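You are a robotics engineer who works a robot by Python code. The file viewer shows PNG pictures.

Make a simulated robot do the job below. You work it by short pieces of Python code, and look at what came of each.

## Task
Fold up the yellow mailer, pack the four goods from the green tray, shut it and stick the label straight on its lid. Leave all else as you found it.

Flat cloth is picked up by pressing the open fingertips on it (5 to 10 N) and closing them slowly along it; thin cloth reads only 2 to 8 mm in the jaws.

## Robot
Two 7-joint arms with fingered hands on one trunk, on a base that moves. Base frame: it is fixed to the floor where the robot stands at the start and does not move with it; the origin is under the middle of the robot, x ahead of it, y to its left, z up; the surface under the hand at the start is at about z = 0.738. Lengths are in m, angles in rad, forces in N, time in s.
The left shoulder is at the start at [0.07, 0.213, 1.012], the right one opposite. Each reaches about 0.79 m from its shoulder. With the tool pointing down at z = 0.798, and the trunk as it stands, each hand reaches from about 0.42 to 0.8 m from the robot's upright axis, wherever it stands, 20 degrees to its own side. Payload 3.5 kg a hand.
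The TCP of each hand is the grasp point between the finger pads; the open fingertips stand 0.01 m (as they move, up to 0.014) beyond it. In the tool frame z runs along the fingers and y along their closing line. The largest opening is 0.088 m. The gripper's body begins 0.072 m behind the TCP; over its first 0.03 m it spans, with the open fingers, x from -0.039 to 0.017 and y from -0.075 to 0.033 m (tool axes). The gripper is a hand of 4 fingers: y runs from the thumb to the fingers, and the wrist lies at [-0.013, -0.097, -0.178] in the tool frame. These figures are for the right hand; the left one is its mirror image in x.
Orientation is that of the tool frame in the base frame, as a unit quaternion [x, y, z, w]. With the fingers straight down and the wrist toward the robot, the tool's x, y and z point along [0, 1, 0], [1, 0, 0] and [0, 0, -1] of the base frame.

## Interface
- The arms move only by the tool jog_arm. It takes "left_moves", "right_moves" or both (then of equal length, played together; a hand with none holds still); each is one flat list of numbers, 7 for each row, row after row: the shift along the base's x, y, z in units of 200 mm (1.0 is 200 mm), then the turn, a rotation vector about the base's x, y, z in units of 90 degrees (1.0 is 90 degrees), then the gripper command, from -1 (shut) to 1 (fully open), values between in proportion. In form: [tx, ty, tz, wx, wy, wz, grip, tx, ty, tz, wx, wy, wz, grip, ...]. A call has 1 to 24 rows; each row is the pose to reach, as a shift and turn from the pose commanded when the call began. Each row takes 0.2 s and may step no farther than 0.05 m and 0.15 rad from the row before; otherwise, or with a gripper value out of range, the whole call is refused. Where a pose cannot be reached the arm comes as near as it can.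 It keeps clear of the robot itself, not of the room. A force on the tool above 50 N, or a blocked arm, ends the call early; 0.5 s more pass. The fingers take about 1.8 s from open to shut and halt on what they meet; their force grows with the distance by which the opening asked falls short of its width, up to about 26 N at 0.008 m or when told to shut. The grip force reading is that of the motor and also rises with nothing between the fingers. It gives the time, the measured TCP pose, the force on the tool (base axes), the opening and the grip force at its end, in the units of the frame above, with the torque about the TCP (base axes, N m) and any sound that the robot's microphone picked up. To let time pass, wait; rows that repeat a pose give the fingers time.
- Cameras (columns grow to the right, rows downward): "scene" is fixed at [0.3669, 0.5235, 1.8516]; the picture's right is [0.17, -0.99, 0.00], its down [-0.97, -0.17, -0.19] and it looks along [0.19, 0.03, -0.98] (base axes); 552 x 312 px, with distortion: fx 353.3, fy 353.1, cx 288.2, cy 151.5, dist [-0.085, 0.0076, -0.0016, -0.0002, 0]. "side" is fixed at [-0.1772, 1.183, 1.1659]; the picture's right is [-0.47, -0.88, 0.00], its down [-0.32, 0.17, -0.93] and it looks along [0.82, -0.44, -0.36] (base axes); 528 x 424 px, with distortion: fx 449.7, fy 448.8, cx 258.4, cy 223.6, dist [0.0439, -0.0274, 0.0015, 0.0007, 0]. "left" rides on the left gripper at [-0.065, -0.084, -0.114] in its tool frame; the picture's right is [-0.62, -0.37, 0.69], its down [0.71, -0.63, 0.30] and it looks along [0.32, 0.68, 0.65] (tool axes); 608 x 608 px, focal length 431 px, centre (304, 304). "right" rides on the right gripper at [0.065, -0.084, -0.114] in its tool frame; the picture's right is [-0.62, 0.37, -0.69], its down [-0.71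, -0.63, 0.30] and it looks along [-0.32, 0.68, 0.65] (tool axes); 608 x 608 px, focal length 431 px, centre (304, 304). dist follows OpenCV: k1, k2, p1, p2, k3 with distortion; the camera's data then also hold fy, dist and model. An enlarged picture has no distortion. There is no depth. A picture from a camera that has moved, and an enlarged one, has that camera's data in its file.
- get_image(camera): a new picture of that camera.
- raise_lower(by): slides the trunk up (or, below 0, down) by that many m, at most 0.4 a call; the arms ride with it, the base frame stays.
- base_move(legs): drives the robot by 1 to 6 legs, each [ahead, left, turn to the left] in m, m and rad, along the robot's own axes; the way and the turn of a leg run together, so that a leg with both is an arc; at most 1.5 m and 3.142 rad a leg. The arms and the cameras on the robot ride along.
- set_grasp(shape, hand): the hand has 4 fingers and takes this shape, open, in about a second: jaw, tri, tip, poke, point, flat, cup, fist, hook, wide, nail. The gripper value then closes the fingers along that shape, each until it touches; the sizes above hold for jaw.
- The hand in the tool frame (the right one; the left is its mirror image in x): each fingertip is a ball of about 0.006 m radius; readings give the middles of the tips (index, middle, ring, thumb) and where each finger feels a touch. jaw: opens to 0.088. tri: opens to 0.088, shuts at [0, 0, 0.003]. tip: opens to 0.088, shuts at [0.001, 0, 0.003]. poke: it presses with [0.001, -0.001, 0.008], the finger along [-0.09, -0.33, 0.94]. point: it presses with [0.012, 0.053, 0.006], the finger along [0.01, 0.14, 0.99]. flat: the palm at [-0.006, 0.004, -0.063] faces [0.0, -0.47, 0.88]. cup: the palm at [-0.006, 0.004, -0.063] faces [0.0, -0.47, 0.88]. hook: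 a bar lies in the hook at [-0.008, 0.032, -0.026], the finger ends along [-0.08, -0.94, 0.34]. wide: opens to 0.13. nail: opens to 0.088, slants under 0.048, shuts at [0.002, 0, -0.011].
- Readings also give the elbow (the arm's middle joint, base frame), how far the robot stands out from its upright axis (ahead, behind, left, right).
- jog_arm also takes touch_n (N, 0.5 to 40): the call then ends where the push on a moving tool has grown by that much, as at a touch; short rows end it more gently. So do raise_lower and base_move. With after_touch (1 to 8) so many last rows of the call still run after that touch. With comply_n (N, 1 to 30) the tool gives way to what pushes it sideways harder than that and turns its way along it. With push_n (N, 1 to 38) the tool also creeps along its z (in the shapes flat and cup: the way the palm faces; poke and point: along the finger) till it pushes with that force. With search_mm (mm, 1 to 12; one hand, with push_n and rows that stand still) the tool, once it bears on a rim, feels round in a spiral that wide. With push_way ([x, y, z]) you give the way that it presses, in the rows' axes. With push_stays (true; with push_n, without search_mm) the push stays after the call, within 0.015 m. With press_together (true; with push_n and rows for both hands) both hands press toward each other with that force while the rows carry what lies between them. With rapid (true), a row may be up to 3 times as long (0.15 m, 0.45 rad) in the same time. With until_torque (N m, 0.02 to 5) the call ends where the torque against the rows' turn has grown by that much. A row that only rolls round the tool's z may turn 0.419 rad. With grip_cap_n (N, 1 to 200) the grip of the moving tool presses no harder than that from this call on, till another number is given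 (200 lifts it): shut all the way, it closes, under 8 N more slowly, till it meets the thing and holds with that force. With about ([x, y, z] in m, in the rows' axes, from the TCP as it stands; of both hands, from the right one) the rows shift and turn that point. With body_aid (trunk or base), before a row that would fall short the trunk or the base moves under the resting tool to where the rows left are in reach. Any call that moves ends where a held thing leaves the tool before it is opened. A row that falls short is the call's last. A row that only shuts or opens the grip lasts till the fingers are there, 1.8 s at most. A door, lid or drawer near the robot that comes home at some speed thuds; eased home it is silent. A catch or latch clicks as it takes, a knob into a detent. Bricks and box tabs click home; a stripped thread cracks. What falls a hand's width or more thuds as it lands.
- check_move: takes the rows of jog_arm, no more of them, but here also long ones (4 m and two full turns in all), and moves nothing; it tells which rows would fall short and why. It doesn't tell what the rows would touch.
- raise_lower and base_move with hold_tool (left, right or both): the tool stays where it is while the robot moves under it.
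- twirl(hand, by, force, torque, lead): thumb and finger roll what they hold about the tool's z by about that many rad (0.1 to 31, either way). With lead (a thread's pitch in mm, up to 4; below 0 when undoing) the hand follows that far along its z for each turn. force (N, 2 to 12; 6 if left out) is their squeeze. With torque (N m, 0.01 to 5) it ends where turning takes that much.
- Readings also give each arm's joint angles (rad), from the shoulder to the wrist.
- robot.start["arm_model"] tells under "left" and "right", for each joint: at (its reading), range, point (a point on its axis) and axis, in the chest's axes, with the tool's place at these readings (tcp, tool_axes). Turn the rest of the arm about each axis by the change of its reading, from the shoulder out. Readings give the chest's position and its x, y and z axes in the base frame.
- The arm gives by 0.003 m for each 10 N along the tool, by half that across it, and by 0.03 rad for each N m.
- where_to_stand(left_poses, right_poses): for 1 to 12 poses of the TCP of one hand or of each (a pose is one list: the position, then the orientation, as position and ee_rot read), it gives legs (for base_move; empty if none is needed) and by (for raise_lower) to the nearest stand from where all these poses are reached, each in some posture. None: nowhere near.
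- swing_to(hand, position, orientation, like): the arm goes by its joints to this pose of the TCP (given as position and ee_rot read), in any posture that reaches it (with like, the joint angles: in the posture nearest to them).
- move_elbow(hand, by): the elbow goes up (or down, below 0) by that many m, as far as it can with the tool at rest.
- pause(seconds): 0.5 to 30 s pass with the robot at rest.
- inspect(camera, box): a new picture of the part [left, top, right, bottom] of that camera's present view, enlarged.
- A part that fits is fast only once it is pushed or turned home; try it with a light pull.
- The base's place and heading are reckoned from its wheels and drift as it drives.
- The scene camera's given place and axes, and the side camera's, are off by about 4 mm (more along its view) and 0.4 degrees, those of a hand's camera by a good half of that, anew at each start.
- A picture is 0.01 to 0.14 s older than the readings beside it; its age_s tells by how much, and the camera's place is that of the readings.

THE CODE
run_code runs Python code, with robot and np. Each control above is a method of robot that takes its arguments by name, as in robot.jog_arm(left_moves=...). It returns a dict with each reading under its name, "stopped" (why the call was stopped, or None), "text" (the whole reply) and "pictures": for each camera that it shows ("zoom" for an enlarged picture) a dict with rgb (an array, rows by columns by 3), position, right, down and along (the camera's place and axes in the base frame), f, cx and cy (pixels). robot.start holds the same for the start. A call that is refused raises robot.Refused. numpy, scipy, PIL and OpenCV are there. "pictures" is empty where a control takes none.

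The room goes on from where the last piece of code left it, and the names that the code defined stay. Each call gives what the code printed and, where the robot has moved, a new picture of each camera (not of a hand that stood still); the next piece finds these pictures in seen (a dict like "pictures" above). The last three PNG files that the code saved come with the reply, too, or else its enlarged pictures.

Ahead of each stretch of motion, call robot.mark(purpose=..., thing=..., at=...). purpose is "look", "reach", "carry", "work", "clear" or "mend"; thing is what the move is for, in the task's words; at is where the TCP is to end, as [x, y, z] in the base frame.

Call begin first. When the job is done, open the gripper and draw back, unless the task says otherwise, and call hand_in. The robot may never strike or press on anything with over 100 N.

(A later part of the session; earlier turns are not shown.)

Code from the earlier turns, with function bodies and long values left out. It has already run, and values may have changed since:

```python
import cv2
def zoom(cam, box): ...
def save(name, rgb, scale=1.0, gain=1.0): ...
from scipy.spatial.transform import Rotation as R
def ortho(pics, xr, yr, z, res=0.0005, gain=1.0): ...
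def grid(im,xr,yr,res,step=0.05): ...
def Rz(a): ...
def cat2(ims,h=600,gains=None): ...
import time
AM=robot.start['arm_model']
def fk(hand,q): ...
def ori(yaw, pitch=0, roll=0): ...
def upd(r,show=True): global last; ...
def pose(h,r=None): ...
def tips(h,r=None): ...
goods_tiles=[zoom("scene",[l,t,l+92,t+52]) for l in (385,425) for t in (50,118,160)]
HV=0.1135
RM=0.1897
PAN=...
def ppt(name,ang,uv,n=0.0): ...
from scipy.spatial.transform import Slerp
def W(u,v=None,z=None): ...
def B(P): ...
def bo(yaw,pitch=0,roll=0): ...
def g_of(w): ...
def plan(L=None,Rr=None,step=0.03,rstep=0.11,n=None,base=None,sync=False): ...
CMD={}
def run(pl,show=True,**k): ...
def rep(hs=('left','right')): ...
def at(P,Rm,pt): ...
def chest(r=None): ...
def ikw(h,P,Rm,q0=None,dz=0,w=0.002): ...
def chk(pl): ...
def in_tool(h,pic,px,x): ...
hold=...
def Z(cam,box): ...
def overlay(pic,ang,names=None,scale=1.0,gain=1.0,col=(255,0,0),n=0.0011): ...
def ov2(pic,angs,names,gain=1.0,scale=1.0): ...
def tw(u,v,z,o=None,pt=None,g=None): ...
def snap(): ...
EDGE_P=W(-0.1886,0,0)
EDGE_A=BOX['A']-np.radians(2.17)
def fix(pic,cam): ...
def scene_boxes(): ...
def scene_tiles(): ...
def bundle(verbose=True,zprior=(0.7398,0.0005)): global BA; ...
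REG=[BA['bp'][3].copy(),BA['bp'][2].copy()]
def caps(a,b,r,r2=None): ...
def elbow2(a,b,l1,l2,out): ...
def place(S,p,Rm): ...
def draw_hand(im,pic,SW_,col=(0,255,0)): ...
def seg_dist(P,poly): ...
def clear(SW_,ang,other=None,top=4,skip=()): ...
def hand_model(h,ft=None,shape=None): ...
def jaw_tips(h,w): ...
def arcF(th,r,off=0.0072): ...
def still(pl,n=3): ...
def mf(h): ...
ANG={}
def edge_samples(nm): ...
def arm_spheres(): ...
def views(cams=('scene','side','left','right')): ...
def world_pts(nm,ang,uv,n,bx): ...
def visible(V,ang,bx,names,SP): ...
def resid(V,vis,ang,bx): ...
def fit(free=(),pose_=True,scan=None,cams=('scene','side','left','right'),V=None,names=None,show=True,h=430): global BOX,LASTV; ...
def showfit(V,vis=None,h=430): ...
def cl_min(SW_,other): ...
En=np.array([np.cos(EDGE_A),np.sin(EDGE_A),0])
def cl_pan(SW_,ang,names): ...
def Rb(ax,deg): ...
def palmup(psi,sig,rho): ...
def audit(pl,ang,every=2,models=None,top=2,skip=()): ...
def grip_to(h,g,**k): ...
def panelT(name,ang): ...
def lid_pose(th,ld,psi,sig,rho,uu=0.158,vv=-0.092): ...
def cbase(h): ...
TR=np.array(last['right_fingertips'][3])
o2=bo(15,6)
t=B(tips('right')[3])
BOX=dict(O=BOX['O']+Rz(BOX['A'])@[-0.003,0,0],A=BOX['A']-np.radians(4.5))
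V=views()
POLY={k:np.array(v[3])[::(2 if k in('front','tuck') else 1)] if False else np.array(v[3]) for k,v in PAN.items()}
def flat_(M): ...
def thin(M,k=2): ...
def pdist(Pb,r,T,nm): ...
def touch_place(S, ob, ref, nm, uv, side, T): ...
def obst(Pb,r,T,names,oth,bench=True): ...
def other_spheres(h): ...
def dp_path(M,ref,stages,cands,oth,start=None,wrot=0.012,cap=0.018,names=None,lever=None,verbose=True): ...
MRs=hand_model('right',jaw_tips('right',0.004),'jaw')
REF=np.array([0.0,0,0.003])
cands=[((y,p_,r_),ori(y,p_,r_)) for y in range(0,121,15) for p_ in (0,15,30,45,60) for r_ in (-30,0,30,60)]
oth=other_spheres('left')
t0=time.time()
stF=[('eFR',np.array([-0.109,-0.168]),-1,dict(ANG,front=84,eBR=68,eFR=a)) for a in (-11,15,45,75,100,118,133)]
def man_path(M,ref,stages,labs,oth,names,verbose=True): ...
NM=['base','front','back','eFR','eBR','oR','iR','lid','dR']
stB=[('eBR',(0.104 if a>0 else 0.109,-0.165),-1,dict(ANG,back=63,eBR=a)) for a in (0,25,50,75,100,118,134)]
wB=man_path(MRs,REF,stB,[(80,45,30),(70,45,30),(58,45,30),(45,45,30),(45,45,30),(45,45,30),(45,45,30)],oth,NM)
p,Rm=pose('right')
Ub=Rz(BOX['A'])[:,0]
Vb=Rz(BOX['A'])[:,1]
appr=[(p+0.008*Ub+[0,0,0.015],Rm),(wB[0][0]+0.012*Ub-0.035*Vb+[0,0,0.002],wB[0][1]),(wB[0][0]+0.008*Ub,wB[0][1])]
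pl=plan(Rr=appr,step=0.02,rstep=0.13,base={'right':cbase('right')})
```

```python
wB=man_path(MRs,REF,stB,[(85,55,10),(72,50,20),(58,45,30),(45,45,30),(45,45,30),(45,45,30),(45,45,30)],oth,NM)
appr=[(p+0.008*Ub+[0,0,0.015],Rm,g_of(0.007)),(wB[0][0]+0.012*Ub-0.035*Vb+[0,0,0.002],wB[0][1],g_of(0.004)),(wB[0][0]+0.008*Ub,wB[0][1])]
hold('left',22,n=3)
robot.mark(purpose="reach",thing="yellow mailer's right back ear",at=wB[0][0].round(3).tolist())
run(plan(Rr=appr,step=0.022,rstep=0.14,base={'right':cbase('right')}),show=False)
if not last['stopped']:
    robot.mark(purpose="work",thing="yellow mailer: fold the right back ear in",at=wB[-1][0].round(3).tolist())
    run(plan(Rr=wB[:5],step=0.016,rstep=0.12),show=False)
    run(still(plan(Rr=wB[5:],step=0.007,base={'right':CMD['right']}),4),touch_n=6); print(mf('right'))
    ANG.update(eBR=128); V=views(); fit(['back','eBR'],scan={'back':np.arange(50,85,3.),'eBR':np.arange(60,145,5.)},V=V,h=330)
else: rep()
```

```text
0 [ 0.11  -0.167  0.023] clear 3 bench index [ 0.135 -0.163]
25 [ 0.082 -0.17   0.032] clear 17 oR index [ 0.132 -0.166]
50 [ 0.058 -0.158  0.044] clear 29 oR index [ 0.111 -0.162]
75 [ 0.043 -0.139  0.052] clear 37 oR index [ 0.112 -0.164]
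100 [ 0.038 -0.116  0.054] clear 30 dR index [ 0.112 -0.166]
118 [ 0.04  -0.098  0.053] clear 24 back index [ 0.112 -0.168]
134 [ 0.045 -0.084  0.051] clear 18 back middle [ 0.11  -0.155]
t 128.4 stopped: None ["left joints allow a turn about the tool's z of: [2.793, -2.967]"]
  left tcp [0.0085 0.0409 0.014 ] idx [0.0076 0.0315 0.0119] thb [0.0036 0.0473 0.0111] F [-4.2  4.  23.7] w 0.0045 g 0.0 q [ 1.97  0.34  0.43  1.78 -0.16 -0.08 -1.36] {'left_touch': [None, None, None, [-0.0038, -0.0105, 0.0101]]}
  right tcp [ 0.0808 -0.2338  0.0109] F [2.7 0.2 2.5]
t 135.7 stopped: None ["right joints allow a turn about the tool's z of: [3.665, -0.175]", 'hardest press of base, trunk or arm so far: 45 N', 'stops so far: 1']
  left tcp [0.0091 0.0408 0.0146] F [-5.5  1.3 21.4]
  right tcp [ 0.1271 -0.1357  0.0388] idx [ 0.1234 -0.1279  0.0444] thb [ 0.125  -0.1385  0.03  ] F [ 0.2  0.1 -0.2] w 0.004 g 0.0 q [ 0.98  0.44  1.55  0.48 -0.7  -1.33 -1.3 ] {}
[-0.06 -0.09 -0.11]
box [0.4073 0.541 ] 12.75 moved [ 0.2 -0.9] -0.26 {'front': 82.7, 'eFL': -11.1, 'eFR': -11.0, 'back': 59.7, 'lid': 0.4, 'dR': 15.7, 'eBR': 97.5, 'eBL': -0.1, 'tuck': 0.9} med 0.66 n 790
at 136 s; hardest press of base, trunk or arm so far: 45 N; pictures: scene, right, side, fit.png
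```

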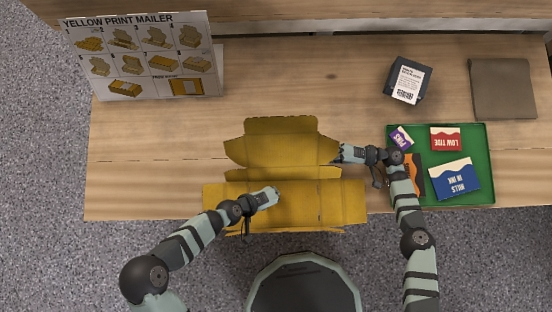

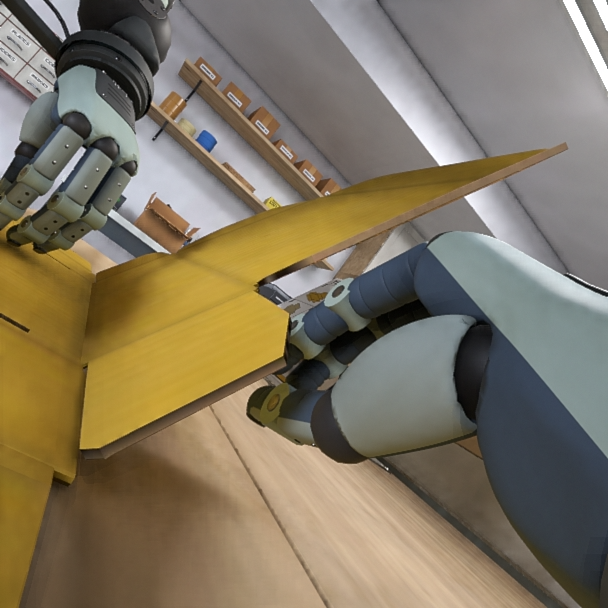

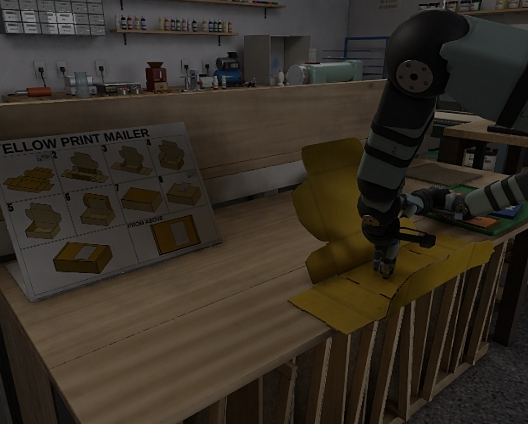

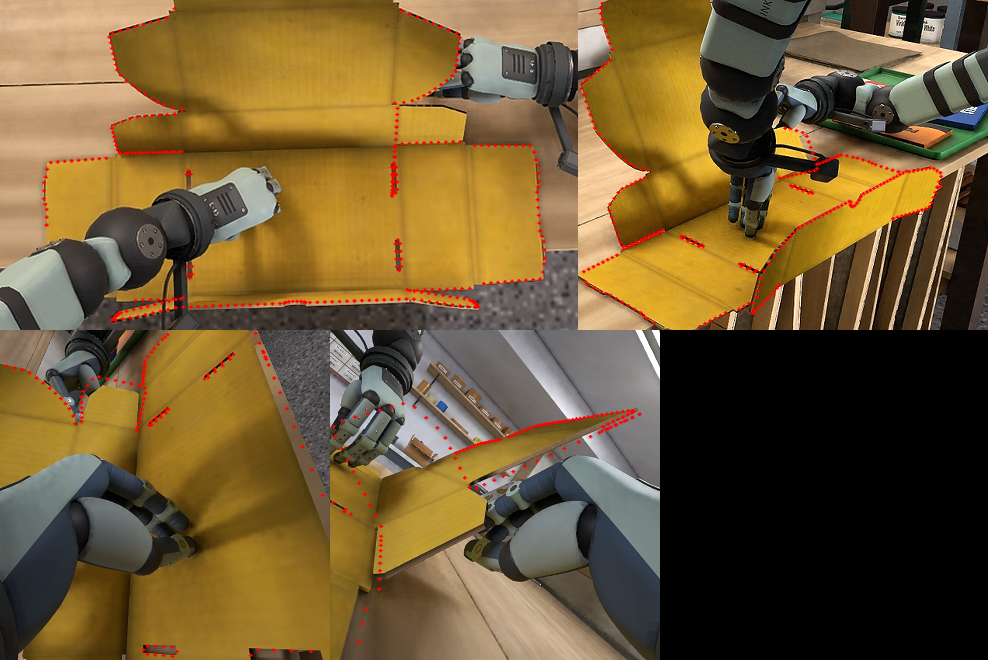

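```python
ANG.update(eBR=1)
a=Z('side',[385,170,528,260]); b=Z('scene',[330,115,500,215])
t3=[zoom("scene",[l,t,l+92,t+52]) for l in (378,420) for t in (118,160)]
xr=(0.44,0.82); yr=(-0.2,0.30)
i0=ortho(goods_tiles,xr,yr,0.75,res=0.0008); i1=ortho(t3,xr,yr,0.75,res=0.0008)
save('a.png',np.vstack([cv2.resize(cat2([a,b],420,[3,1]),(1250,400)),np.hstack([grid(i0,xr,yr,0.0008),grid(i1,xr,yr,0.0008)])[:,:1250]]))
c,C=chest(); pts=fk('right',np.array(last['right_joint angles']))[2]@C.T+c; print(B(pts[3:]).round(3)); print((Rz(BOX['A']).T@pose('right')[1]).round(2))
```

```text
[[-0.134 -0.346  0.178]
 [ 0.051 -0.348  0.054]
 [ 0.122 -0.338  0.061]
 [ 0.128 -0.283  0.063]]
[[-0.98  0.19 -0.02]
 [ 0.09  0.56  0.82]
 [ 0.17  0.8  -0.57]]
at 136 s; hardest press of base, trunk or arm so far: 45 N; pictures: a.png
```

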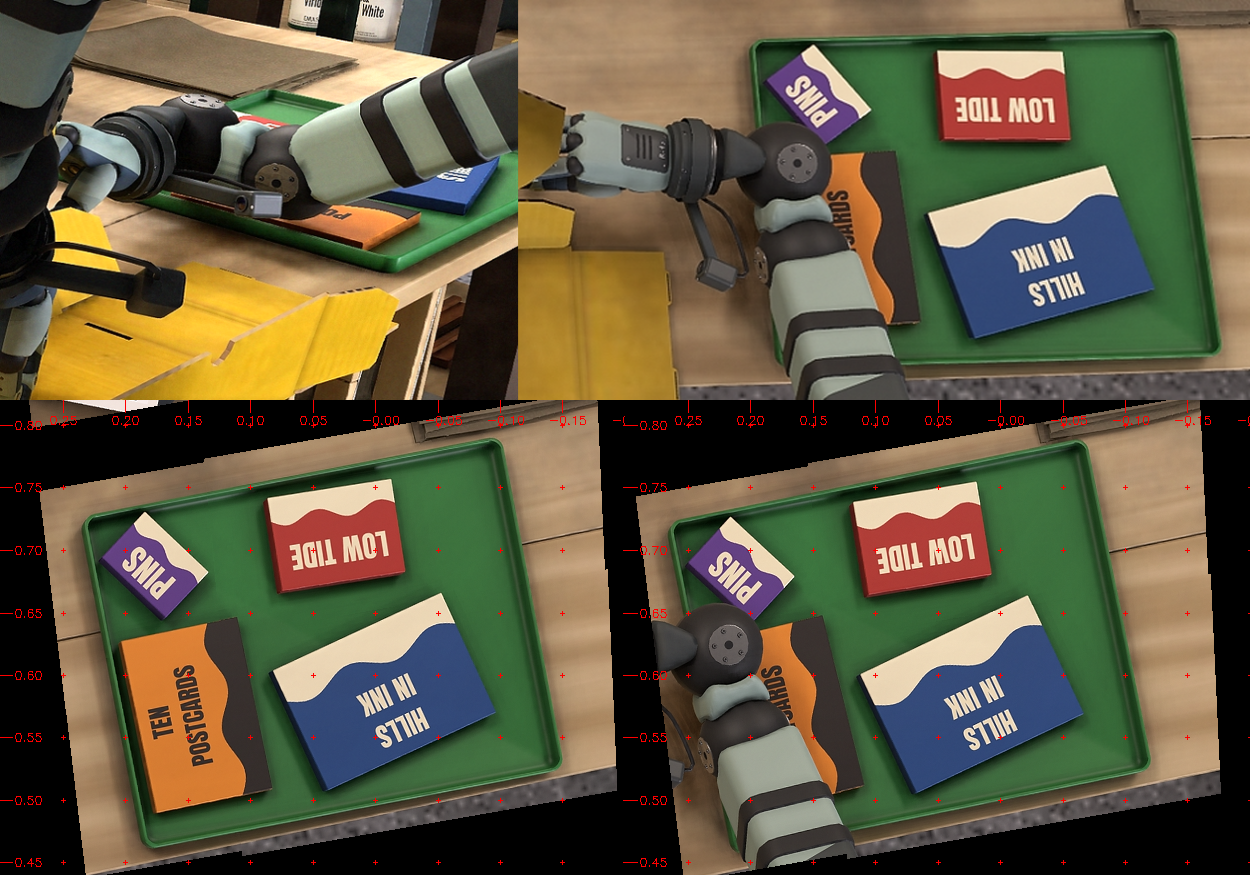

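```python
class Stop(Exception): pass
_run=run
def run(pl,show=True,ok_stop=False,**k):
    r=_run(pl,show=show,**k)
    if r['stopped'] and not ok_stop:
        if not show: rep()
        raise Stop(r['stopped'])
    return r
def w2o(P):
    P=np.array(P,float); b0,b1=REG; return (P-np.r_[b0[:2],0])@Rz(b1[2]-b0[2]).T+np.r_[b1[:2],0]
TRAY=w2o([[0.722,0.263,0],[0.787,-0.068,0],[0.527,-0.122,0],[0.460,0.213,0]])[:,:2]
DISP=w2o([[0.832,0.290,0],[0.812,0.165,0],[0.92,0.15,0],[0.94,0.275,0]])[:,:2]
def env_clear(S):
    a=np.hypot(seg_dist(S[:,:2],TRAY),np.maximum(S[:,2]-0.7375-0.022,0))-S[:,3]
    b=np.hypot(seg_dist(S[:,:2],DISP),np.maximum(S[:,2]-0.7375-0.065,0))-S[:,3]
    e=(S[:,:3]-EDGE_P)@En; c=np.hypot(np.minimum(e,0),np.maximum(S[:,2]-0.7375,0))-S[:,3]
    return min((a.min(),'tray'),(b.min(),'disp'),(c.min(),'bench'))
def arm_audit(pl,every=2,verbose=True):
    out=9; c,C=chest()
    for h,d in pl.items():
        q=np.array(last[h+'_joint angles']); worst=(9,''); N=len(d['P']); wz=9
        for i in sorted(set(list(range(0,N,every))+[N-1])):
            q,e1,e2=ikw(h,d['P'][i],d['R'][i],q); pts=fk(h,q)[2]@C.T+c
            S=np.vstack([caps(pts[3],pts[4],0.055,0.042),caps(pts[4],pts[5],0.042)]); m=env_clear(S); wz=min(wz,pts[5][2]-0.7375)
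            if m[0]<worst[0]: worst=m+(i,)
        if verbose: print(h,'arm clearance %.0f mm'%(worst[0]*1000),worst[1:],'lowest wrist %.3f'%wz)
        out=min(out,worst[0])
    return out
def dp_path(M,ref,stages,cands,oth,start=None,wrot=0.012,cap=0.018,names=None,wmin=0.10,verbose=True,edgew=0.35):
    S,K=flat_(thin(M)); cost=[];sol=[]; Rs=R.from_matrix([c[1] for c in cands]); wc=M['wrist'][0,:3]
    for nm,uv,side,ang in stages:
        uv=np.array(uv); T={k:panelT(k,ang) for k in PAN}; cs=[];ss=[]; nms=[k for k in (names or PAN) if k!=nm]
        for lab,ob in cands:
            p,i,L=touch_place(S,ob,ref,nm,uv,side,T); c,k=obst(S[:,:3]@ob.T+p,S[:,3],T,nms,oth)
            off=np.linalg.norm(L[:2]-uv); wp=p+ob@wc; wz=wp[2]+max(0,-((W(wp)-EDGE_P)@En)-0.05)
            cs.append(-min(c,cap)+3*max(0,0.005-c)+edgew*max(0,off-0.008)+(0.02 if K[i] in('cam','wrist','palm') else 0)+2*max(0,wmin-wz)+3*seg_dist(L[None,:2],POLY[nm])[0]); ss.append((p,lab,c,k,K[i],L[:2],wp[2]))
        cost.append(np.array(cs)); sol.append(ss)
    q=Rs.as_quat(); Dm=2*np.arccos(np.clip(np.abs(q@q.T),0,1)); tc=wrot*(Dm+2*Dm**2)
    acc=cost[0]+(0 if start is None else wrot*0.5*(Rs*R.from_matrix(start).inv()).magnitude()); bk=[]
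    for c in cost[1:]:
        t=acc[:,None]+tc; bk.append(t.argmin(0)); acc=t.min(0)+c
    j=int(acc.argmin()); idx=[j]
    for b in bk[::-1]: j=int(b[j]); idx.append(j)
    out=[]
    for s,j,st_ in zip(sol,idx[::-1],stages):
        p,lab,c,k,kk,L,wz=s[j]; out.append((W(p),Rz(BOX['A'])@cands[j][1]))
        if verbose: print(round(st_[3].get(st_[0],0)),lab,p.round(3),'clear %.0f %s'%(c*1000,k),kk,L.round(3),'wrist z %.3f'%wz)
    return out
cands=[((y,p_,r_),ori(y,p_,r_)) for y in range(15,121,15) for p_ in (0,10,20,30,40,50) for r_ in (-30,-15,0,15,30,45)]
oth=other_spheres('left')
stB=[('eBR',(0.104 if a>0 else 0.109,-0.167),-1,dict(ANG,back=63,eBR=a)) for a in (0,25,50,75,100,118,134)]
wB=dp_path(MRs,REF,stB,cands,oth,start=Rz(BOX['A']).T@pose('right')[1],names=NM)
```

```text
0 (60, 30, 30) [ 0.104 -0.169  0.027] clear 13 bench thumb [ 0.108 -0.18 ] wrist z 0.112
25 (45, 30, 30) [ 0.076 -0.169  0.036] clear 21 bench thumb [ 0.101 -0.181] wrist z 0.121
50 (45, 30, 30) [ 0.056 -0.158  0.046] clear 29 oR index [ 0.11  -0.162] wrist z 0.131
75 (30, 30, 30) [ 0.042 -0.139  0.053] clear 36 dR index [ 0.111 -0.164] wrist z 0.138
100 (30, 30, 30) [ 0.036 -0.116  0.056] clear 31 dR index [ 0.111 -0.166] wrist z 0.141
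118 (30, 30, 30) [ 0.037 -0.098  0.055] clear 26 dR index [ 0.111 -0.168] wrist z 0.140
134 (30, 40, 30) [ 0.044 -0.082  0.051] clear 22 back index [ 0.112 -0.17 ] wrist z 0.109
at 136 s; hardest press of base, trunk or arm so far: 45 N; pictures: none, as the robot has not moved
```

```python
stB=[('eBR',(0.104 if a>0 else 0.108,-0.164 if a<30 else -0.167),-1,dict(ANG,back=63,eBR=a)) for a in (0,25,50,75,100,118,134)]
wB=man_path(MRs,REF,stB,[(66,30,27),(54,30,30),(45,30,30),(38,30,30),(35,30,30),(35,30,30),(35,33,30)],oth,NM)
p,Rm=pose('right'); Ub=Rz(BOX['A'])[:,0]; Vb=Rz(BOX['A'])[:,1]
appr=[(p+[0,0,0.001]-0.008*Vb,bo(84,46,10)),(W(0.128,-0.165,0.032),bo(76,34,18)),(wB[0][0]+0.008*Ub,wB[0][1])]
pl=plan(Rr=appr,step=0.012,rstep=0.08); audit(pl,ANG,1,top=3); arm_audit(pl,1); pl2=plan(Rr=appr+wB); print(chk(pl2)); arm_audit(pl2)
```

```text
0 [ 0.104 -0.166  0.026] clear 13 bench thumb [ 0.112 -0.186]
25 [ 0.077 -0.166  0.035] clear 21 bench index [ 0.11  -0.158]
50 [ 0.056 -0.158  0.046] clear 29 oR index [ 0.11  -0.162]
75 [ 0.042 -0.14   0.053] clear 32 dR index [ 0.111 -0.164]
100 [ 0.036 -0.116  0.056] clear 28 dR index [ 0.111 -0.167]
118 [ 0.037 -0.099  0.055] clear 24 dR index [ 0.129 -0.165]
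134 [ 0.043 -0.083  0.052] clear 19 back index [ 0.129 -0.167]
0 r: index/dR 6 index/eBR 11 palm/dR 15
1 r: index/dR 6 index/eBR 11 palm/dR 14
2 r: index/dR 11 index/eBR 13 thumb/eBR 16
3 r: index/eBR 15 index/dR 17 thumb/eBR 17
4 r: index/eBR 17 thumb/eBR 18 thumb/bench 20
5 r: thumb/eBR 14 index/eBR 15 thumb/bench 18
6 r: thumb/eBR 9 index/eBR 12 thumb/bench 16
7 r: thumb/eBR 5 index/eBR 10 ring/bench 13
right arm clearance 3 mm ('tray', 0) lowest wrist 0.076
N=13 every row is in reach
right arm clearance 8 mm ('tray', 0) lowest wrist 0.081
at 136 s; hardest press of base, trunk or arm so far: 45 N; pictures: scene, side
```

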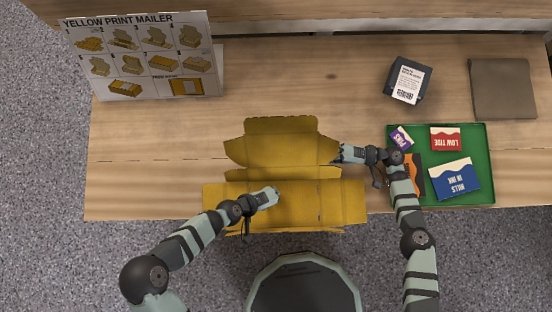

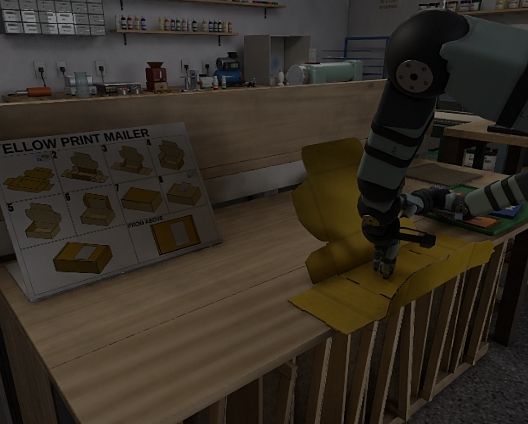

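```python
robot.mark(purpose="mend",thing="yellow mailer's right back ear: raise the wrist off the tray",at=appr[-1][0].round(3).tolist())
run(plan(Rr=appr,step=0.014,rstep=0.11))
robot.mark(purpose="work",thing="yellow mailer: fold the right back ear in",at=wB[-1][0].round(3).tolist())
run(plan(Rr=wB[:5],step=0.016,rstep=0.12))
run(still(plan(Rr=wB[5:],step=0.007,base={'right':CMD['right']}),5),touch_n=6,ok_stop=True); print(mf('right'))
ANG.update(eBR=128); V=views(); fit(['back','eBR'],scan={'back':np.arange(50,85,3.),'eBR':np.arange(0,145,5.)},V=V,h=330)
```

```text
t 137.3 stopped: None ["right joints allow a turn about the tool's z of: [3.142, -0.524]", 'hardest press of base, trunk or arm so far: 45 N', 'stops so far: 1']
  left tcp [0.0079 0.0422 0.0142] F [-4.4  2.1 20.5]
  right tcp [ 0.1115 -0.1665  0.0262] idx [ 0.1112 -0.1569  0.0296] thb [ 0.1058 -0.1711  0.0202] F [ 0.4 -0.4 -0.2] w 0.004 g 0.1 q [ 1.48  0.67  0.66  1.08 -0.72 -0.69 -0.94] {}
t 139.9 stopped: None ["right joints allow a turn about the tool's z of: [4.712, -3.316]", 'hardest press of base, trunk or arm so far: 45 N', 'stops so far: 1']
  left tcp [0.0083 0.0423 0.0146] F [-3.5  3.2 22.3]
  right tcp [ 0.0371 -0.1159  0.0537] idx [ 0.0405 -0.1069  0.0576] thb [ 0.0311 -0.1169  0.0477] F [-0.2 -1.5  0.7] w 0.0046 g 0.2 q [ 1.7   0.83  0.52  2.   -0.65  0.33 -1.18] {'right_touch': [[0.0093, 0.0067, 0.009], None, None, None]}
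t 142.6 stopped: None ["right joints allow a turn about the tool's z of: [0.698, -3.316]", 'hardest press of base, trunk or arm so far: 45 N', 'stops so far: 1']
  left tcp [0.0085 0.0425 0.0147] F [-3.   2.7 21.9]
  right tcp [ 0.0433 -0.0826  0.0512] idx [ 0.0487 -0.0744  0.0556] thb [ 0.0375 -0.0832  0.045 ] F [ 0.2 -0.7  0.3] w 0.0035 g 0.0 q [ 1.62  0.73  0.58  1.96 -0.72  0.43 -1.19] {'right_touch': [[0.0089, 0.0076, 0.01], None, None, None]}
[-0.1  -0.4   0.14]
box [0.4069 0.5415] 12.68 moved [-0.3  0.6] -0.06 {'front': 82.7, 'eFL': -11.1, 'eFR': -11.0, 'back': 57.9, 'lid': 0.4, 'dR': 15.7, 'eBR': 133.3, 'eBL': -0.1, 'tuck': 0.9} med 0.56 n 736
at 143 s; hardest press of base, trunk or arm so far: 45 N; pictures: scene, right, side, fit.png
```

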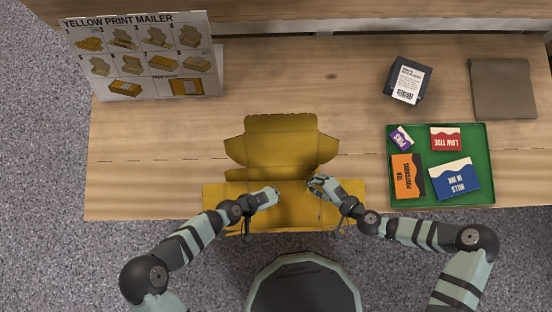

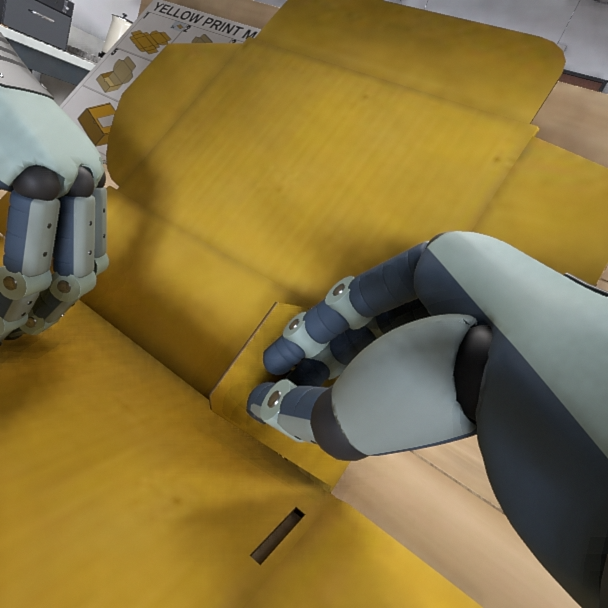

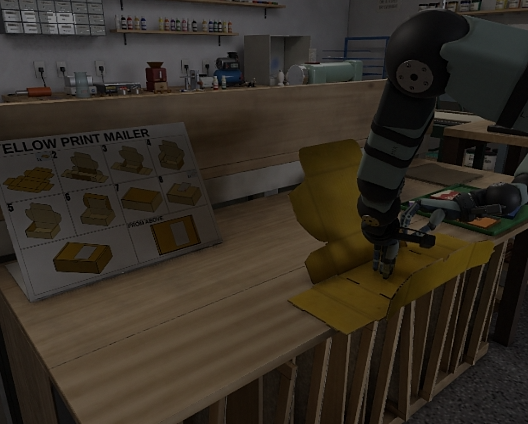

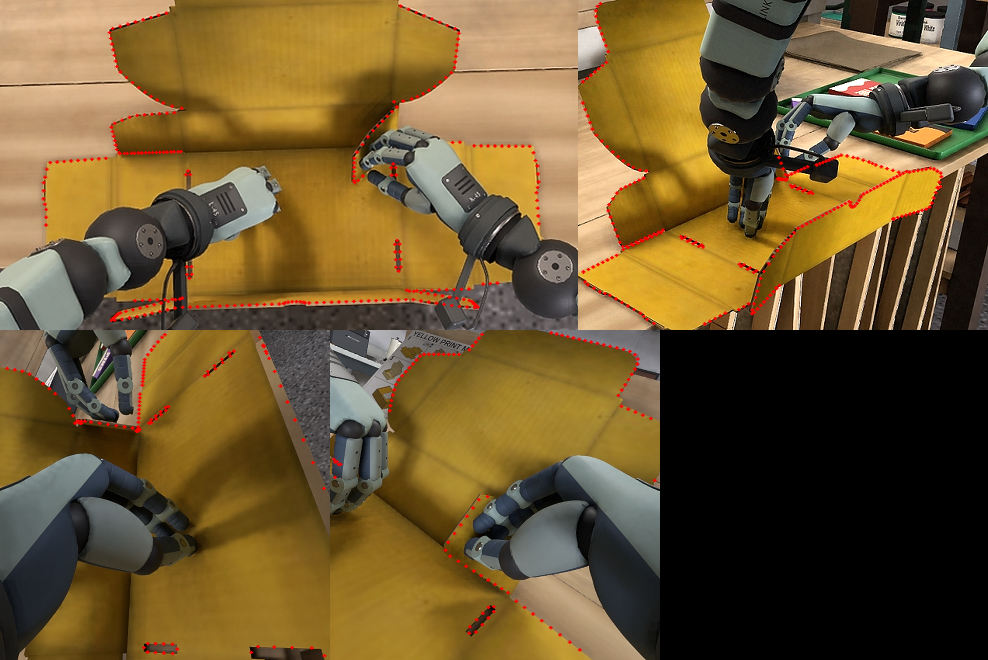

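```python
ANG['eBR']=72
stF=[('eFR',(-0.109,-0.166),-1,dict(ANG,front=84,eFR=a)) for a in (-11,15,45,75,100,118,136)]
wF=dp_path(MRs,REF,stF,cands,oth,start=Rz(BOX['A']).T@pose('right')[1],names=NM)
p,Rm=pose('right')
appr=[(W(0.030,-0.125,0.054),Rm),(W(0.005,-0.185,0.06),bo(35,33,28)),(W(-0.06,-0.235,0.055),wF[0][1]),(wF[0][0]-0.022*Ub-0.035*Vb+[0,0,0.006],wF[0][1]),(wF[0][0]-0.008*Ub,wF[0][1])]
pl=plan(Rr=appr,step=0.022,rstep=0.13); audit(pl,ANG,2,top=3); pl2=plan(Rr=appr+wF); print(chk(pl2)); arm_audit(pl2)
```

```text
-11 (15, 30, 30) [-0.122 -0.16   0.033] clear 34 oR middle [-0.125 -0.178] wrist z 0.118
15 (15, 30, 30) [-0.089 -0.172  0.037] clear 21 iR index [-0.127 -0.172] wrist z 0.122
45 (30, 50, 30) [-0.051 -0.162  0.04 ] clear 25 oR index [-0.124 -0.171] wrist z 0.068
75 (30, 50, 30) [-0.03  -0.139  0.042] clear 27 oR index [-0.116 -0.17 ] wrist z 0.071
100 (30, 50, 30) [-0.024 -0.113  0.043] clear 17 eBR index [-0.116 -0.171] wrist z 0.071
118 (45, 50, 30) [-0.026 -0.096  0.043] clear 19 eBR index [-0.116 -0.172] wrist z 0.071
136 (45, 40, 45) [-0.032 -0.081  0.042] clear 17 eBR thumb [-0.106 -0.16 ] wrist z 0.085
0 r: ring/eBR -9 middle/eBR -0 thumb/eBR 7
2 r: index/eBR -1 middle/eBR 8 thumb/eBR 8
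4 r: index/eBR 41 ring/iR 44 ring/rR 45
6 r: ring/iR 42 thumb/iR 43 ring/bench 44
8 r: ring/iR 38 thumb/iR 41 ring/bench 41
10 r: index/eFR 23 thumb/eFR 30 ring/iR 35
12 r: index/eFR 26 middle/eFR 31 ring/eFR 41
14 r: middle/eFR 6 ring/eFR 7 index/eFR 12
N=23 right hand would fall short: row 10 (row 10: joint 4, 5 at its end (1 is at the shoulder); short by 0.027 m and 0.0 rad; another posture of the arm reaches the last pose; with body_aid the robot looks for a place from which the rows are in reach)
right arm clearance 76 mm ('bench', 22) lowest wrist 0.071
at 143 s; hardest press of base, trunk or arm so far: 45 N; pictures: scene, side
```

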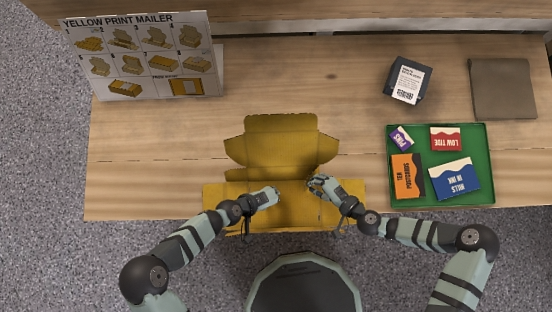

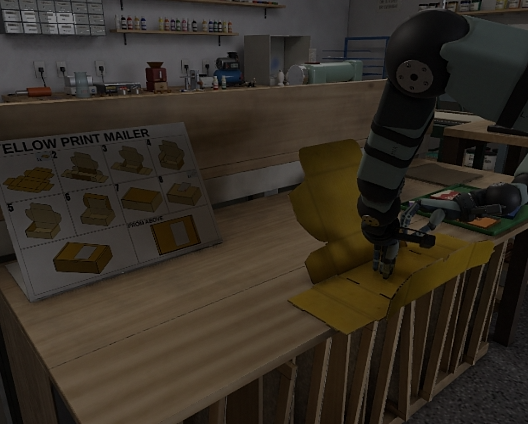

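```python
stF=[('eFR',(-0.107,-0.166),-1,dict(ANG,front=84,eFR=a)) for a in (-11,15,45,75,100,118,136)]
def shoulder(h):
    c,C=chest(); return c+C@np.array(AM[h]['point'][1])
for labs in ([(60,35,0),(58,38,8),(52,42,20),(45,45,28),(45,45,30),(48,43,34),(52,42,38)],[(50,30,10),(50,35,15),(48,42,22),(45,45,28),(45,45,30),(48,43,34),(52,42,38)]):
    wF=man_path(MRs,REF,stF,labs,oth,NM)
    print([round(np.linalg.norm(w[0]+w[1]@MRs['wrist'][0,:3]-shoulder('right')),3) for w in wF])
    appr=[(W(0.030,-0.125,0.054),Rm),(W(0.005,-0.185,0.06),bo(42,33,22)),(W(-0.06,-0.225,0.055),wF[0][1]),(wF[0][0]-0.014*Ub-0.045*Vb+[0,0,0.004],wF[0][1]),(wF[0][0]-0.008*Ub,wF[0][1])]
    pl2=plan(Rr=appr+wF); print(chk(pl2)); arm_audit(pl2)
    audit(plan(Rr=appr,step=0.022,rstep=0.13),ANG,3,top=3)
```

```text
-11 [-0.126 -0.159  0.031] clear 37 oR ring [-0.133 -0.163]
15 [-0.099 -0.175  0.034] clear 27 oR ring [-0.125 -0.179]
45 [-0.055 -0.167  0.038] clear 23 oR middle [-0.123 -0.182]
75 [-0.029 -0.14   0.041] clear 25 eBR index [-0.121 -0.173]
100 [-0.022 -0.115  0.041] clear 8 eBR index [-0.114 -0.171]
118 [-0.025 -0.096  0.041] clear 13 eBR index [-0.114 -0.172]
136 [-0.033 -0.08   0.04 ] clear 20 front thumb [-0.103 -0.159]
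[np.float64(0.277), np.float64(0.307), np.float64(0.337), np.float64(0.344), np.float64(0.349), np.float64(0.356), np.float64(0.364)]
N=22 every row is in reach
right arm clearance 67 mm ('bench', 21) lowest wrist 0.085
0 r: ring/eBR -9 middle/eBR -0 thumb/eBR 7
3 r: index/eBR 19 middle/eBR 25 thumb/eBR 29
6 r: thumb/iR 42 thumb/bench 45 thumb/rR 46
9 r: index/eFR 25 thumb/iR 37 middle/eFR 37
12 r: ring/eFR 22 middle/eFR 25 index/eFR 35
14 r: ring/eFR 7 middle/eFR 20 index/eFR 34
-11 [-0.131 -0.158  0.03 ] clear 37 oR ring [-0.138 -0.169]
15 [-0.099 -0.175  0.034] clear 24 oR ring [-0.126 -0.185]
45 [-0.054 -0.166  0.038] clear 23 oR index [-0.129 -0.17 ]
75 [-0.029 -0.14   0.041] clear 25 eBR index [-0.121 -0.173]
100 [-0.022 -0.115  0.041] clear 8 eBR index [-0.114 -0.171]
118 [-0.025 -0.096  0.041] clear 13 eBR index [-0.114 -0.172]
136 [-0.033 -0.08   0.04 ] clear 20 front thumb [-0.103 -0.159]
[np.float64(0.258), np.float64(0.294), np.float64(0.331), np.float64(0.344), np.float64(0.349), np.float64(0.356), np.float64(0.364)]
N=18 every row is in reach
right arm clearance 67 mm ('bench', 17) lowest wrist 0.085
0 r: ring/eBR -9 middle/eBR 0 thumb/eBR 7
3 r: index/eBR 18 middle/eBR 25 thumb/eBR 29
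6 r: thumb/iR 43 thumb/bench 45 thumb/rR 46
9 r: index/eFR 23 thumb/eFR 35 middle/eFR 36
12 r: ring/eFR 25 middle/eFR 27 index/eFR 34
14 r: ring/eFR 6 middle/eFR 17 index/eFR 31
at 143 s; hardest press of base, trunk or arm so far: 45 N; pictures: scene, side
```

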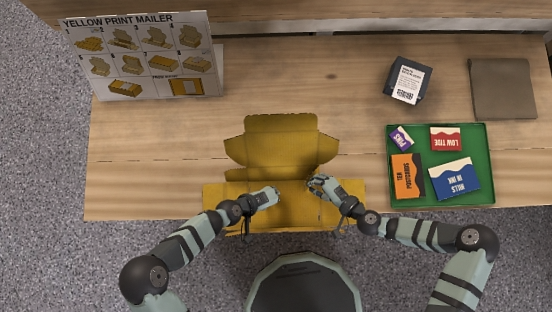

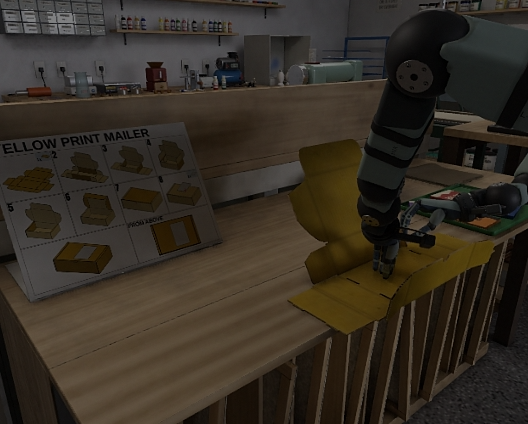

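```python
stF=[('eFR',(-0.102,-0.165),-1,dict(ANG,front=86,eFR=a)) for a in (-11,15,45,75,100,118,137)]
wF=man_path(MRs,REF,stF,[(60,35,0),(58,38,8),(52,42,20),(45,45,28),(45,45,30),(48,43,34),(52,42,38)],oth,NM)
appr=[(W(0.030,-0.125,0.054),Rm),(W(0.005,-0.185,0.06),bo(42,33,22)),(W(-0.06,-0.225,0.055),wF[0][1]),(wF[0][0]-0.014*Ub-0.045*Vb+[0,0,0.004],wF[0][1]),(wF[0][0]-0.008*Ub,wF[0][1])]
pl2=plan(Rr=appr+wF); s=chk(pl2); print(s)
if 'short' not in s and arm_audit(pl2)>0.02:
    robot.mark(purpose="reach",thing="yellow mailer's right front ear",at=wF[0][0].round(3).tolist())
    run(plan(Rr=appr,step=0.024,rstep=0.13),show=False)
    robot.mark(purpose="work",thing="yellow mailer: fold the right front ear in",at=wF[-1][0].round(3).tolist())
    run(plan(Rr=wF[:5],step=0.016,rstep=0.12),show=False)
    run(still(plan(Rr=wF[5:],step=0.007,base={'right':CMD['right']}),5),touch_n=6,ok_stop=True); print(mf('right'))
    ANG.update(eFR=130); V=views(); fit(['back','eBR','front','eFR'],scan={'front':np.arange(70,100,3.),'eFR':np.arange(0,145,5.),'eBR':np.arange(40,110,4.)},V=V,h=330)
```

```text
-11 [-0.124 -0.158  0.028] clear 33 oR ring [-0.129 -0.162]
15 [-0.098 -0.174  0.029] clear 23 oR ring [-0.126 -0.179]
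45 [-0.054 -0.166  0.032] clear 17 oR middle [-0.119 -0.181]
75 [-0.028 -0.14   0.034] clear 19 oR index [-0.124 -0.176]
100 [-0.022 -0.115  0.034] clear 5 eBR index [-0.109 -0.169]
118 [-0.024 -0.097  0.034] clear 9 eBR index [-0.109 -0.171]
137 [-0.032 -0.08   0.033] clear 15 base thumb [-0.098 -0.159]
N=22 every row is in reach
right arm clearance 62 mm ('bench', 21) lowest wrist 0.079
t 151.6 stopped: None ["right joints allow a turn about the tool's z of: [1.047, -2.793]", 'hardest press of base, trunk or arm so far: 45 N', 'stops so far: 1']
  left tcp [0.0086 0.0411 0.0133] F [-2.7  1.4 20.8]
  right tcp [-0.0298 -0.0821  0.0348] idx [-0.0263 -0.0752  0.0398] thb [-0.0362 -0.0837  0.0288] F [ 0.2 -0.3  0.5] w 0.005 g 0.0 q [ 1.4   0.82  0.6   1.96 -0.92  0.07 -1.35] {'right_touch': [None, None, None, [0.0029, -0.0111, 0.0094]]}
[ 0.52 -0.21  0.32]
box [0.407  0.5415] 12.67 moved [0.1 0. ] -0.02 {'front': 82.2, 'eFL': -11.1, 'eFR': 134.2, 'back': 57.5, 'lid': 0.4, 'dR': 15.7, 'eBR': 67.9, 'eBL': -0.1, 'tuck': 0.9} med 0.55 n 778
at 152 s; hardest press of base, trunk or arm so far: 45 N; pictures: scene, right, side, fit.png
```

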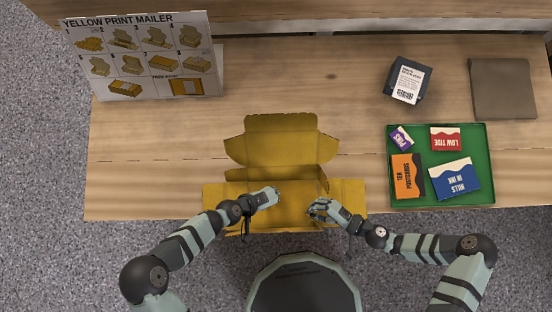

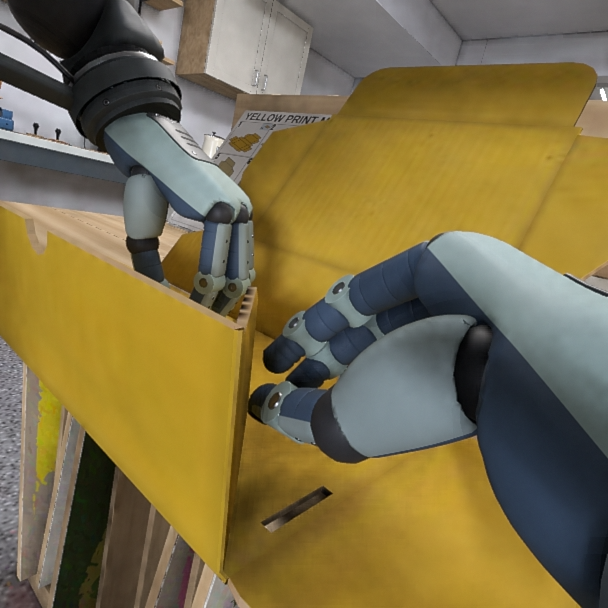

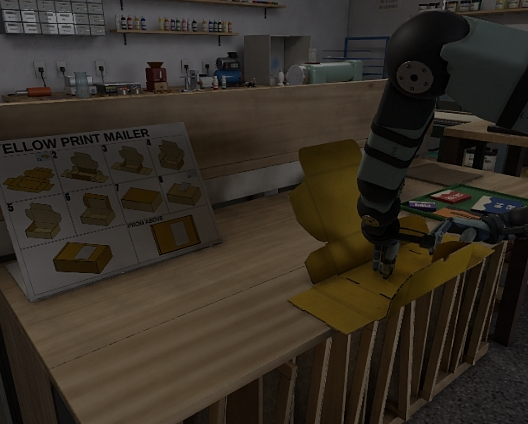

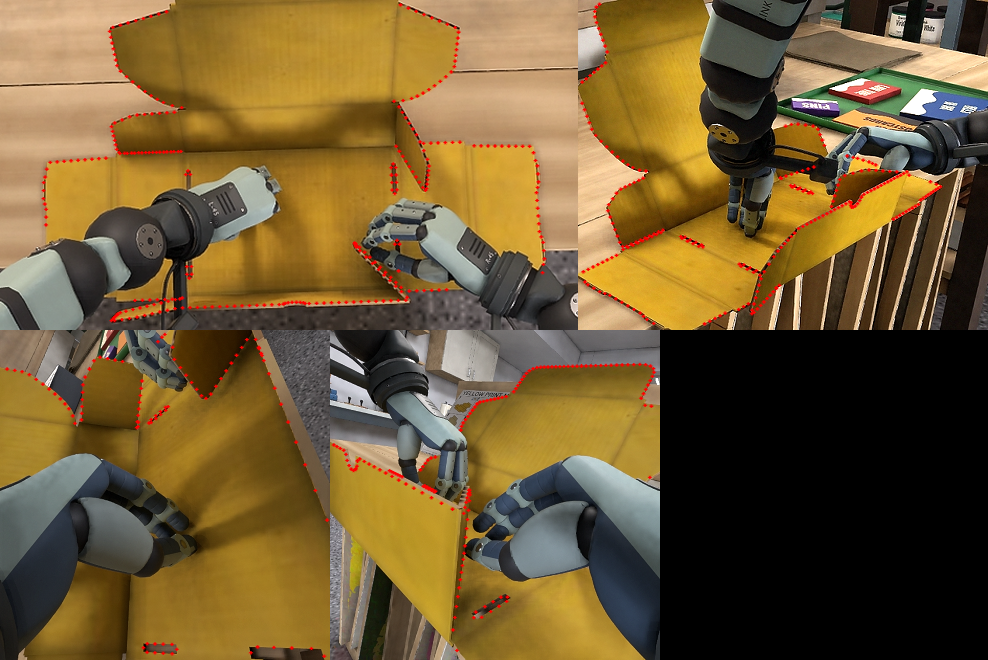

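```python
ANG['eFR']=69
print('tray in box frame',B(np.c_[TRAY,np.zeros(4)])[:,:2].round(3))
def side_ang(S_,th,be): return {'o'+S_:th,'r'+S_:be/2,'i'+S_:be/2}
def thumb_pt(S_,th,be,d,u,off=0.0078):
    sg=-1 if S_=='R' else 1
    return ppt('i'+S_,side_ang(S_,th,be),(u,sg*(RM+d)),-off)[0]+[0,0,0.0011]
def side_ori(S_,psi,pitch,lean):
    # right side: psi=90 heads +v; lean>0 tips the hand's top toward the robot
    o=R.from_euler('y',-np.radians(lean)).as_matrix()@ori(psi-180,pitch)
    if S_=='L':
        o=np.diag([1,-1,1])@o@np.diag([-1,1,1])
    return Rz(BOX['A'])@o
def side_wp(S_,th,be,d,u,psi,pitch,lean,w):
    o=side_ori(S_,psi,pitch,lean); return (at(W(thumb_pt(S_,th,be,d,u)),o,[0,-w/2-0.006,0.003]),o,g_of(w))
def roll_wp(S_,th,be,d,u,hf,lean,gap=0.0,thf=90):
    sg=-1 if S_=='R' else 1
    t=thumb_pt(S_,th,be,d,u); f=ppt('o'+S_,{'o'+S_:thf},(u,sg*(HV+hf)),-0.0075-gap)[0]+[0,0,0.0011]
    dv=abs(f[1]-t[1]); dz=t[2]-f[2]; pitch=-np.degrees(np.arctan2(dz,dv)); w=min(np.hypot(dv,dz)-0.012,0.088)
    return side_wp(S_,th,be,d,u,90,pitch,lean,w),pitch,w
def side_report(h,wp,a,skip=()):
    M_=hand_model(h,jaw_tips(h,(wp[2]+1)*0.044),'jaw'); H=place(M_,wp[0],wp[1]); o='left' if h=='right' else 'right'
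    return clear(H,a,place(hand_model(o),*pose(o)),top=6,skip=skip)+' | env %.0f %s'%((lambda m:(m[0]*1000,m[1]))(env_clear(np.vstack(list(H.values())))))
RAISE=[(0,0.048,-0.059,58,-100,0,0.006),(12,0.048,-0.058,60,-100,0,0.006),(26,0.05,-0.045,68,-98,0,0.008),(42,0.052,-0.028,78,-98,0,0.025),(58,0.054,-0.02,86,-100,0,0.05),(74,0.055,-0.02,90,-100,0,0.075),(88,0.055,-0.02,90,-97,0,0.085)]
wR=[]
for th,d,u,psi,pit,lean,w in RAISE:
    wR.append(side_wp('R',th,0,d,u,psi,pit,lean,w)); print(th,side_report('right',wR[-1],dict(ANG,**side_ang('R',th,0))))
ROLL=[(93,22,0.055,0.042,0,0.002),(94,45,0.054,0.042,3,0.002),(94,68,0.052,0.04,6,0.001),(93,90,0.05,0.036,8,0.001),(92,112,0.048,0.03,10,0),(91,135,0.046,0.027,10,0),(90,158,0.044,0.022,10,0),(90,178,0.043,0.022,10,0)]
wO=[]
for th,be,d,hf,lean,gap in ROLL:
    wp,pit,w=roll_wp('R',th,be,d,-0.02,hf,lean,gap); wO.append(wp); print(be,round(pit),round(w,3),side_report('right',wp,dict(ANG,back=58 if be<60 else 85,eBR=90,eFR=90,**side_ang('R',th,be))))
```

```text
tray in box frame [[ 0.249 -0.337]
 [ 0.245 -0.675]
 [-0.02  -0.675]
 [-0.018 -0.333]]
0 thumb/iR -5 index/bench 5 thumb/bench 12 middle/bench 18 index/iR 18 middle/iR 18 | env 5 bench
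12 thumb/iR -1 index/bench 5 middle/iR 17 middle/bench 17 ring/iR 17 index/iR 18 | env 5 bench
26 index/bench -1 thumb/iR 1 middle/bench 11 palm/bench 13 ring/iR 15 middle/iR 16 | env -1 bench
42 thumb/iR 1 middle/bench 9 index/bench 10 ring/bench 16 palm/bench 20 middle/iR 23 | env 9 bench
58 thumb/iR 1 middle/bench 15 ring/bench 16 index/bench 17 middle/rR 23 middle/oR 24 | env 15 bench
74 index/eFR -1 thumb/iR 1 middle/eFR 4 index/oR 9 middle/oR 10 ring/eFR 12 | env 16 bench
88 index/eFR -9 middle/eFR -8 ring/eFR -7 middle/oR -6 index/oR -6 ring/oR -5 | env 18 bench
22 -70 0.08 thumb/iR 1 index/oR 4 middle/oR 5 index/eFR 5 middle/eFR 5 ring/oR 7 | env 34 bench
45 -54 0.08 thumb/iR 1 index/eFR 5 index/oR 5 middle/eFR 5 middle/oR 5 ring/eFR 7 | env 37 bench
68 -42 0.075 thumb/iR 1 index/oR 4 index/eFR 4 middle/oR 4 middle/eFR 4 ring/oR 6 | env 34 bench
90 -32 0.068 thumb/iR 1 index/oR 3 middle/oR 3 index/eFR 4 middle/eFR 4 ring/oR 5 | env 30 bench
112 -26 0.058 thumb/iR 1 index/oR 1 middle/oR 1 ring/oR 3 index/eFR 3 middle/eFR 3 | env 24 bench
135 -18 0.044 thumb/iR 1 index/oR 1 middle/oR 1 ring/oR 2 index/eFR 3 middle/eFR 3 | env 21 bench
158 -15 0.028 index/oR 0 middle/oR 0 thumb/iR 1 ring/oR 1 index/eFR 3 middle/eFR 3 | env 16 bench
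178 -10 0.013 index/oR 0 middle/oR 0 thumb/iR 1 ring/oR 1 index/eFR 3 middle/eFR 3 | env 16 bench
at 152 s; hardest press of base, trunk or arm so far: 45 N; pictures: none, as the robot has not moved
```

```python
RAISE=[(0,0.048,-0.059,58,-100,0,0.006),(12,0.048,-0.058,60,-100,0,0.006),(26,0.05,-0.054,64,-98,0,0.006),(42,0.052,-0.034,76,-98,0,0.02),(58,0.054,-0.022,86,-99,0,0.046),(74,0.055,-0.02,90,-96,0,0.072),(88,0.055,-0.02,90,-87,0,0.083)]
wR=[side_wp('R',th,0,d,u,psi,pit,lean,w) for th,d,u,psi,pit,lean,w in RAISE]
wR[0]=(wR[0][0]-[0,0,0.005],)+wR[0][1:]
for w,r_ in zip(wR,RAISE): print(r_[0],side_report('right',w,dict(ANG,**side_ang('R',r_[0],0)),skip=('eFR','eBR')))
p,Rm=pose('right'); sl=Slerp([0,1],R.from_matrix([Rm,wR[0][1]])); print(np.degrees(R.from_matrix(wR[0][1]@Rm.T).magnitude()))
hd=wR[0][1][:,2].copy(); hd[2]=0; hd/=np.linalg.norm(hd)
appr=[(W(-0.024,-0.125,0.038),Rm),(W(-0.035,-0.19,0.05),sl(0.12).as_matrix()),(W(-0.075,-0.245,0.06),sl(0.6).as_matrix()),(wR[0][0]-0.04*hd-0.008*Ub+[0,0,0.03],sl(0.92).as_matrix()),(wR[0][0]-0.04*hd-0.006*Ub-[0,0,0.004],wR[0][1]),(wR[0][0]-[0,0,0.004],wR[0][1],g_of(0.006))]
pl=plan(Rr=appr,step=0.024,rstep=0.14); audit(pl,ANG,2,top=3); print(chk(pl)); arm_audit(pl)
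pl2=plan(Rr=[appr[2],appr[4]]+wR+wO,step=0.05,rstep=0.26); print(chk(pl2)); arm_audit(pl2,1)
```

```text
0 thumb/iR 0 index/bench 5 thumb/bench 12 middle/bench 18 index/iR 23 middle/iR 23 | env 5 bench
12 thumb/iR -1 index/bench 5 middle/iR 17 middle/bench 17 ring/iR 17 index/iR 18 | env 5 bench
26 thumb/iR 1 index/bench 9 ring/iR 13 middle/iR 14 index/iR 16 middle/bench 20 | env 9 bench
42 thumb/iR 1 index/bench 15 middle/bench 15 ring/iR 20 middle/iR 20 index/iR 22 | env 15 bench
58 thumb/iR 1 middle/bench 19 ring/bench 20 index/bench 20 middle/iR 23 middle/rR 23 | env 19 bench
74 thumb/iR 1 index/oR 15 middle/oR 15 ring/oR 18 middle/bench 20 ring/bench 21 | env 20 bench
88 thumb/iR 1 index/oR 8 middle/oR 9 ring/oR 12 middle/bench 23 ring/bench 24 | env 23 bench
142.1816078057666
0 r: thumb/eFR -7 ring/eBR 9 middle/eFR 13
2 r: index/eFR 1 middle/eFR 7 thumb/eFR 13
4 r: ring/iR 26 ring/rR 27 ring/bench 28
6 r: ring/iR 24 ring/bench 26 ring/rR 30
8 r: ring/iR 22 ring/bench 24 palm/bench 31
10 r: ring/iR 16 ring/bench 18 palm/bench 23
12 r: ring/iR 15 ring/bench 19 middle/iR 26
14 r: ring/iR 9 middle/iR 15 middle/bench 21
16 r: middle/iR 8 index/iR 11 ring/iR 17
18 r: index/iR 12 middle/iR 17 thumb/iR 25
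20 r: thumb/iR 22 index/iR 30 index/bench 33
22 r: thumb/iR 4 index/bench 5 thumb/bench 12
N=23 every row is in reach
right arm clearance 60 mm ('bench', 0) lowest wrist 0.039
N=20 every row is in reach
right arm clearance 70 mm ('bench', 0) lowest wrist 0.041
at 152 s; hardest press of base, trunk or arm so far: 45 N; pictures: scene, side
```

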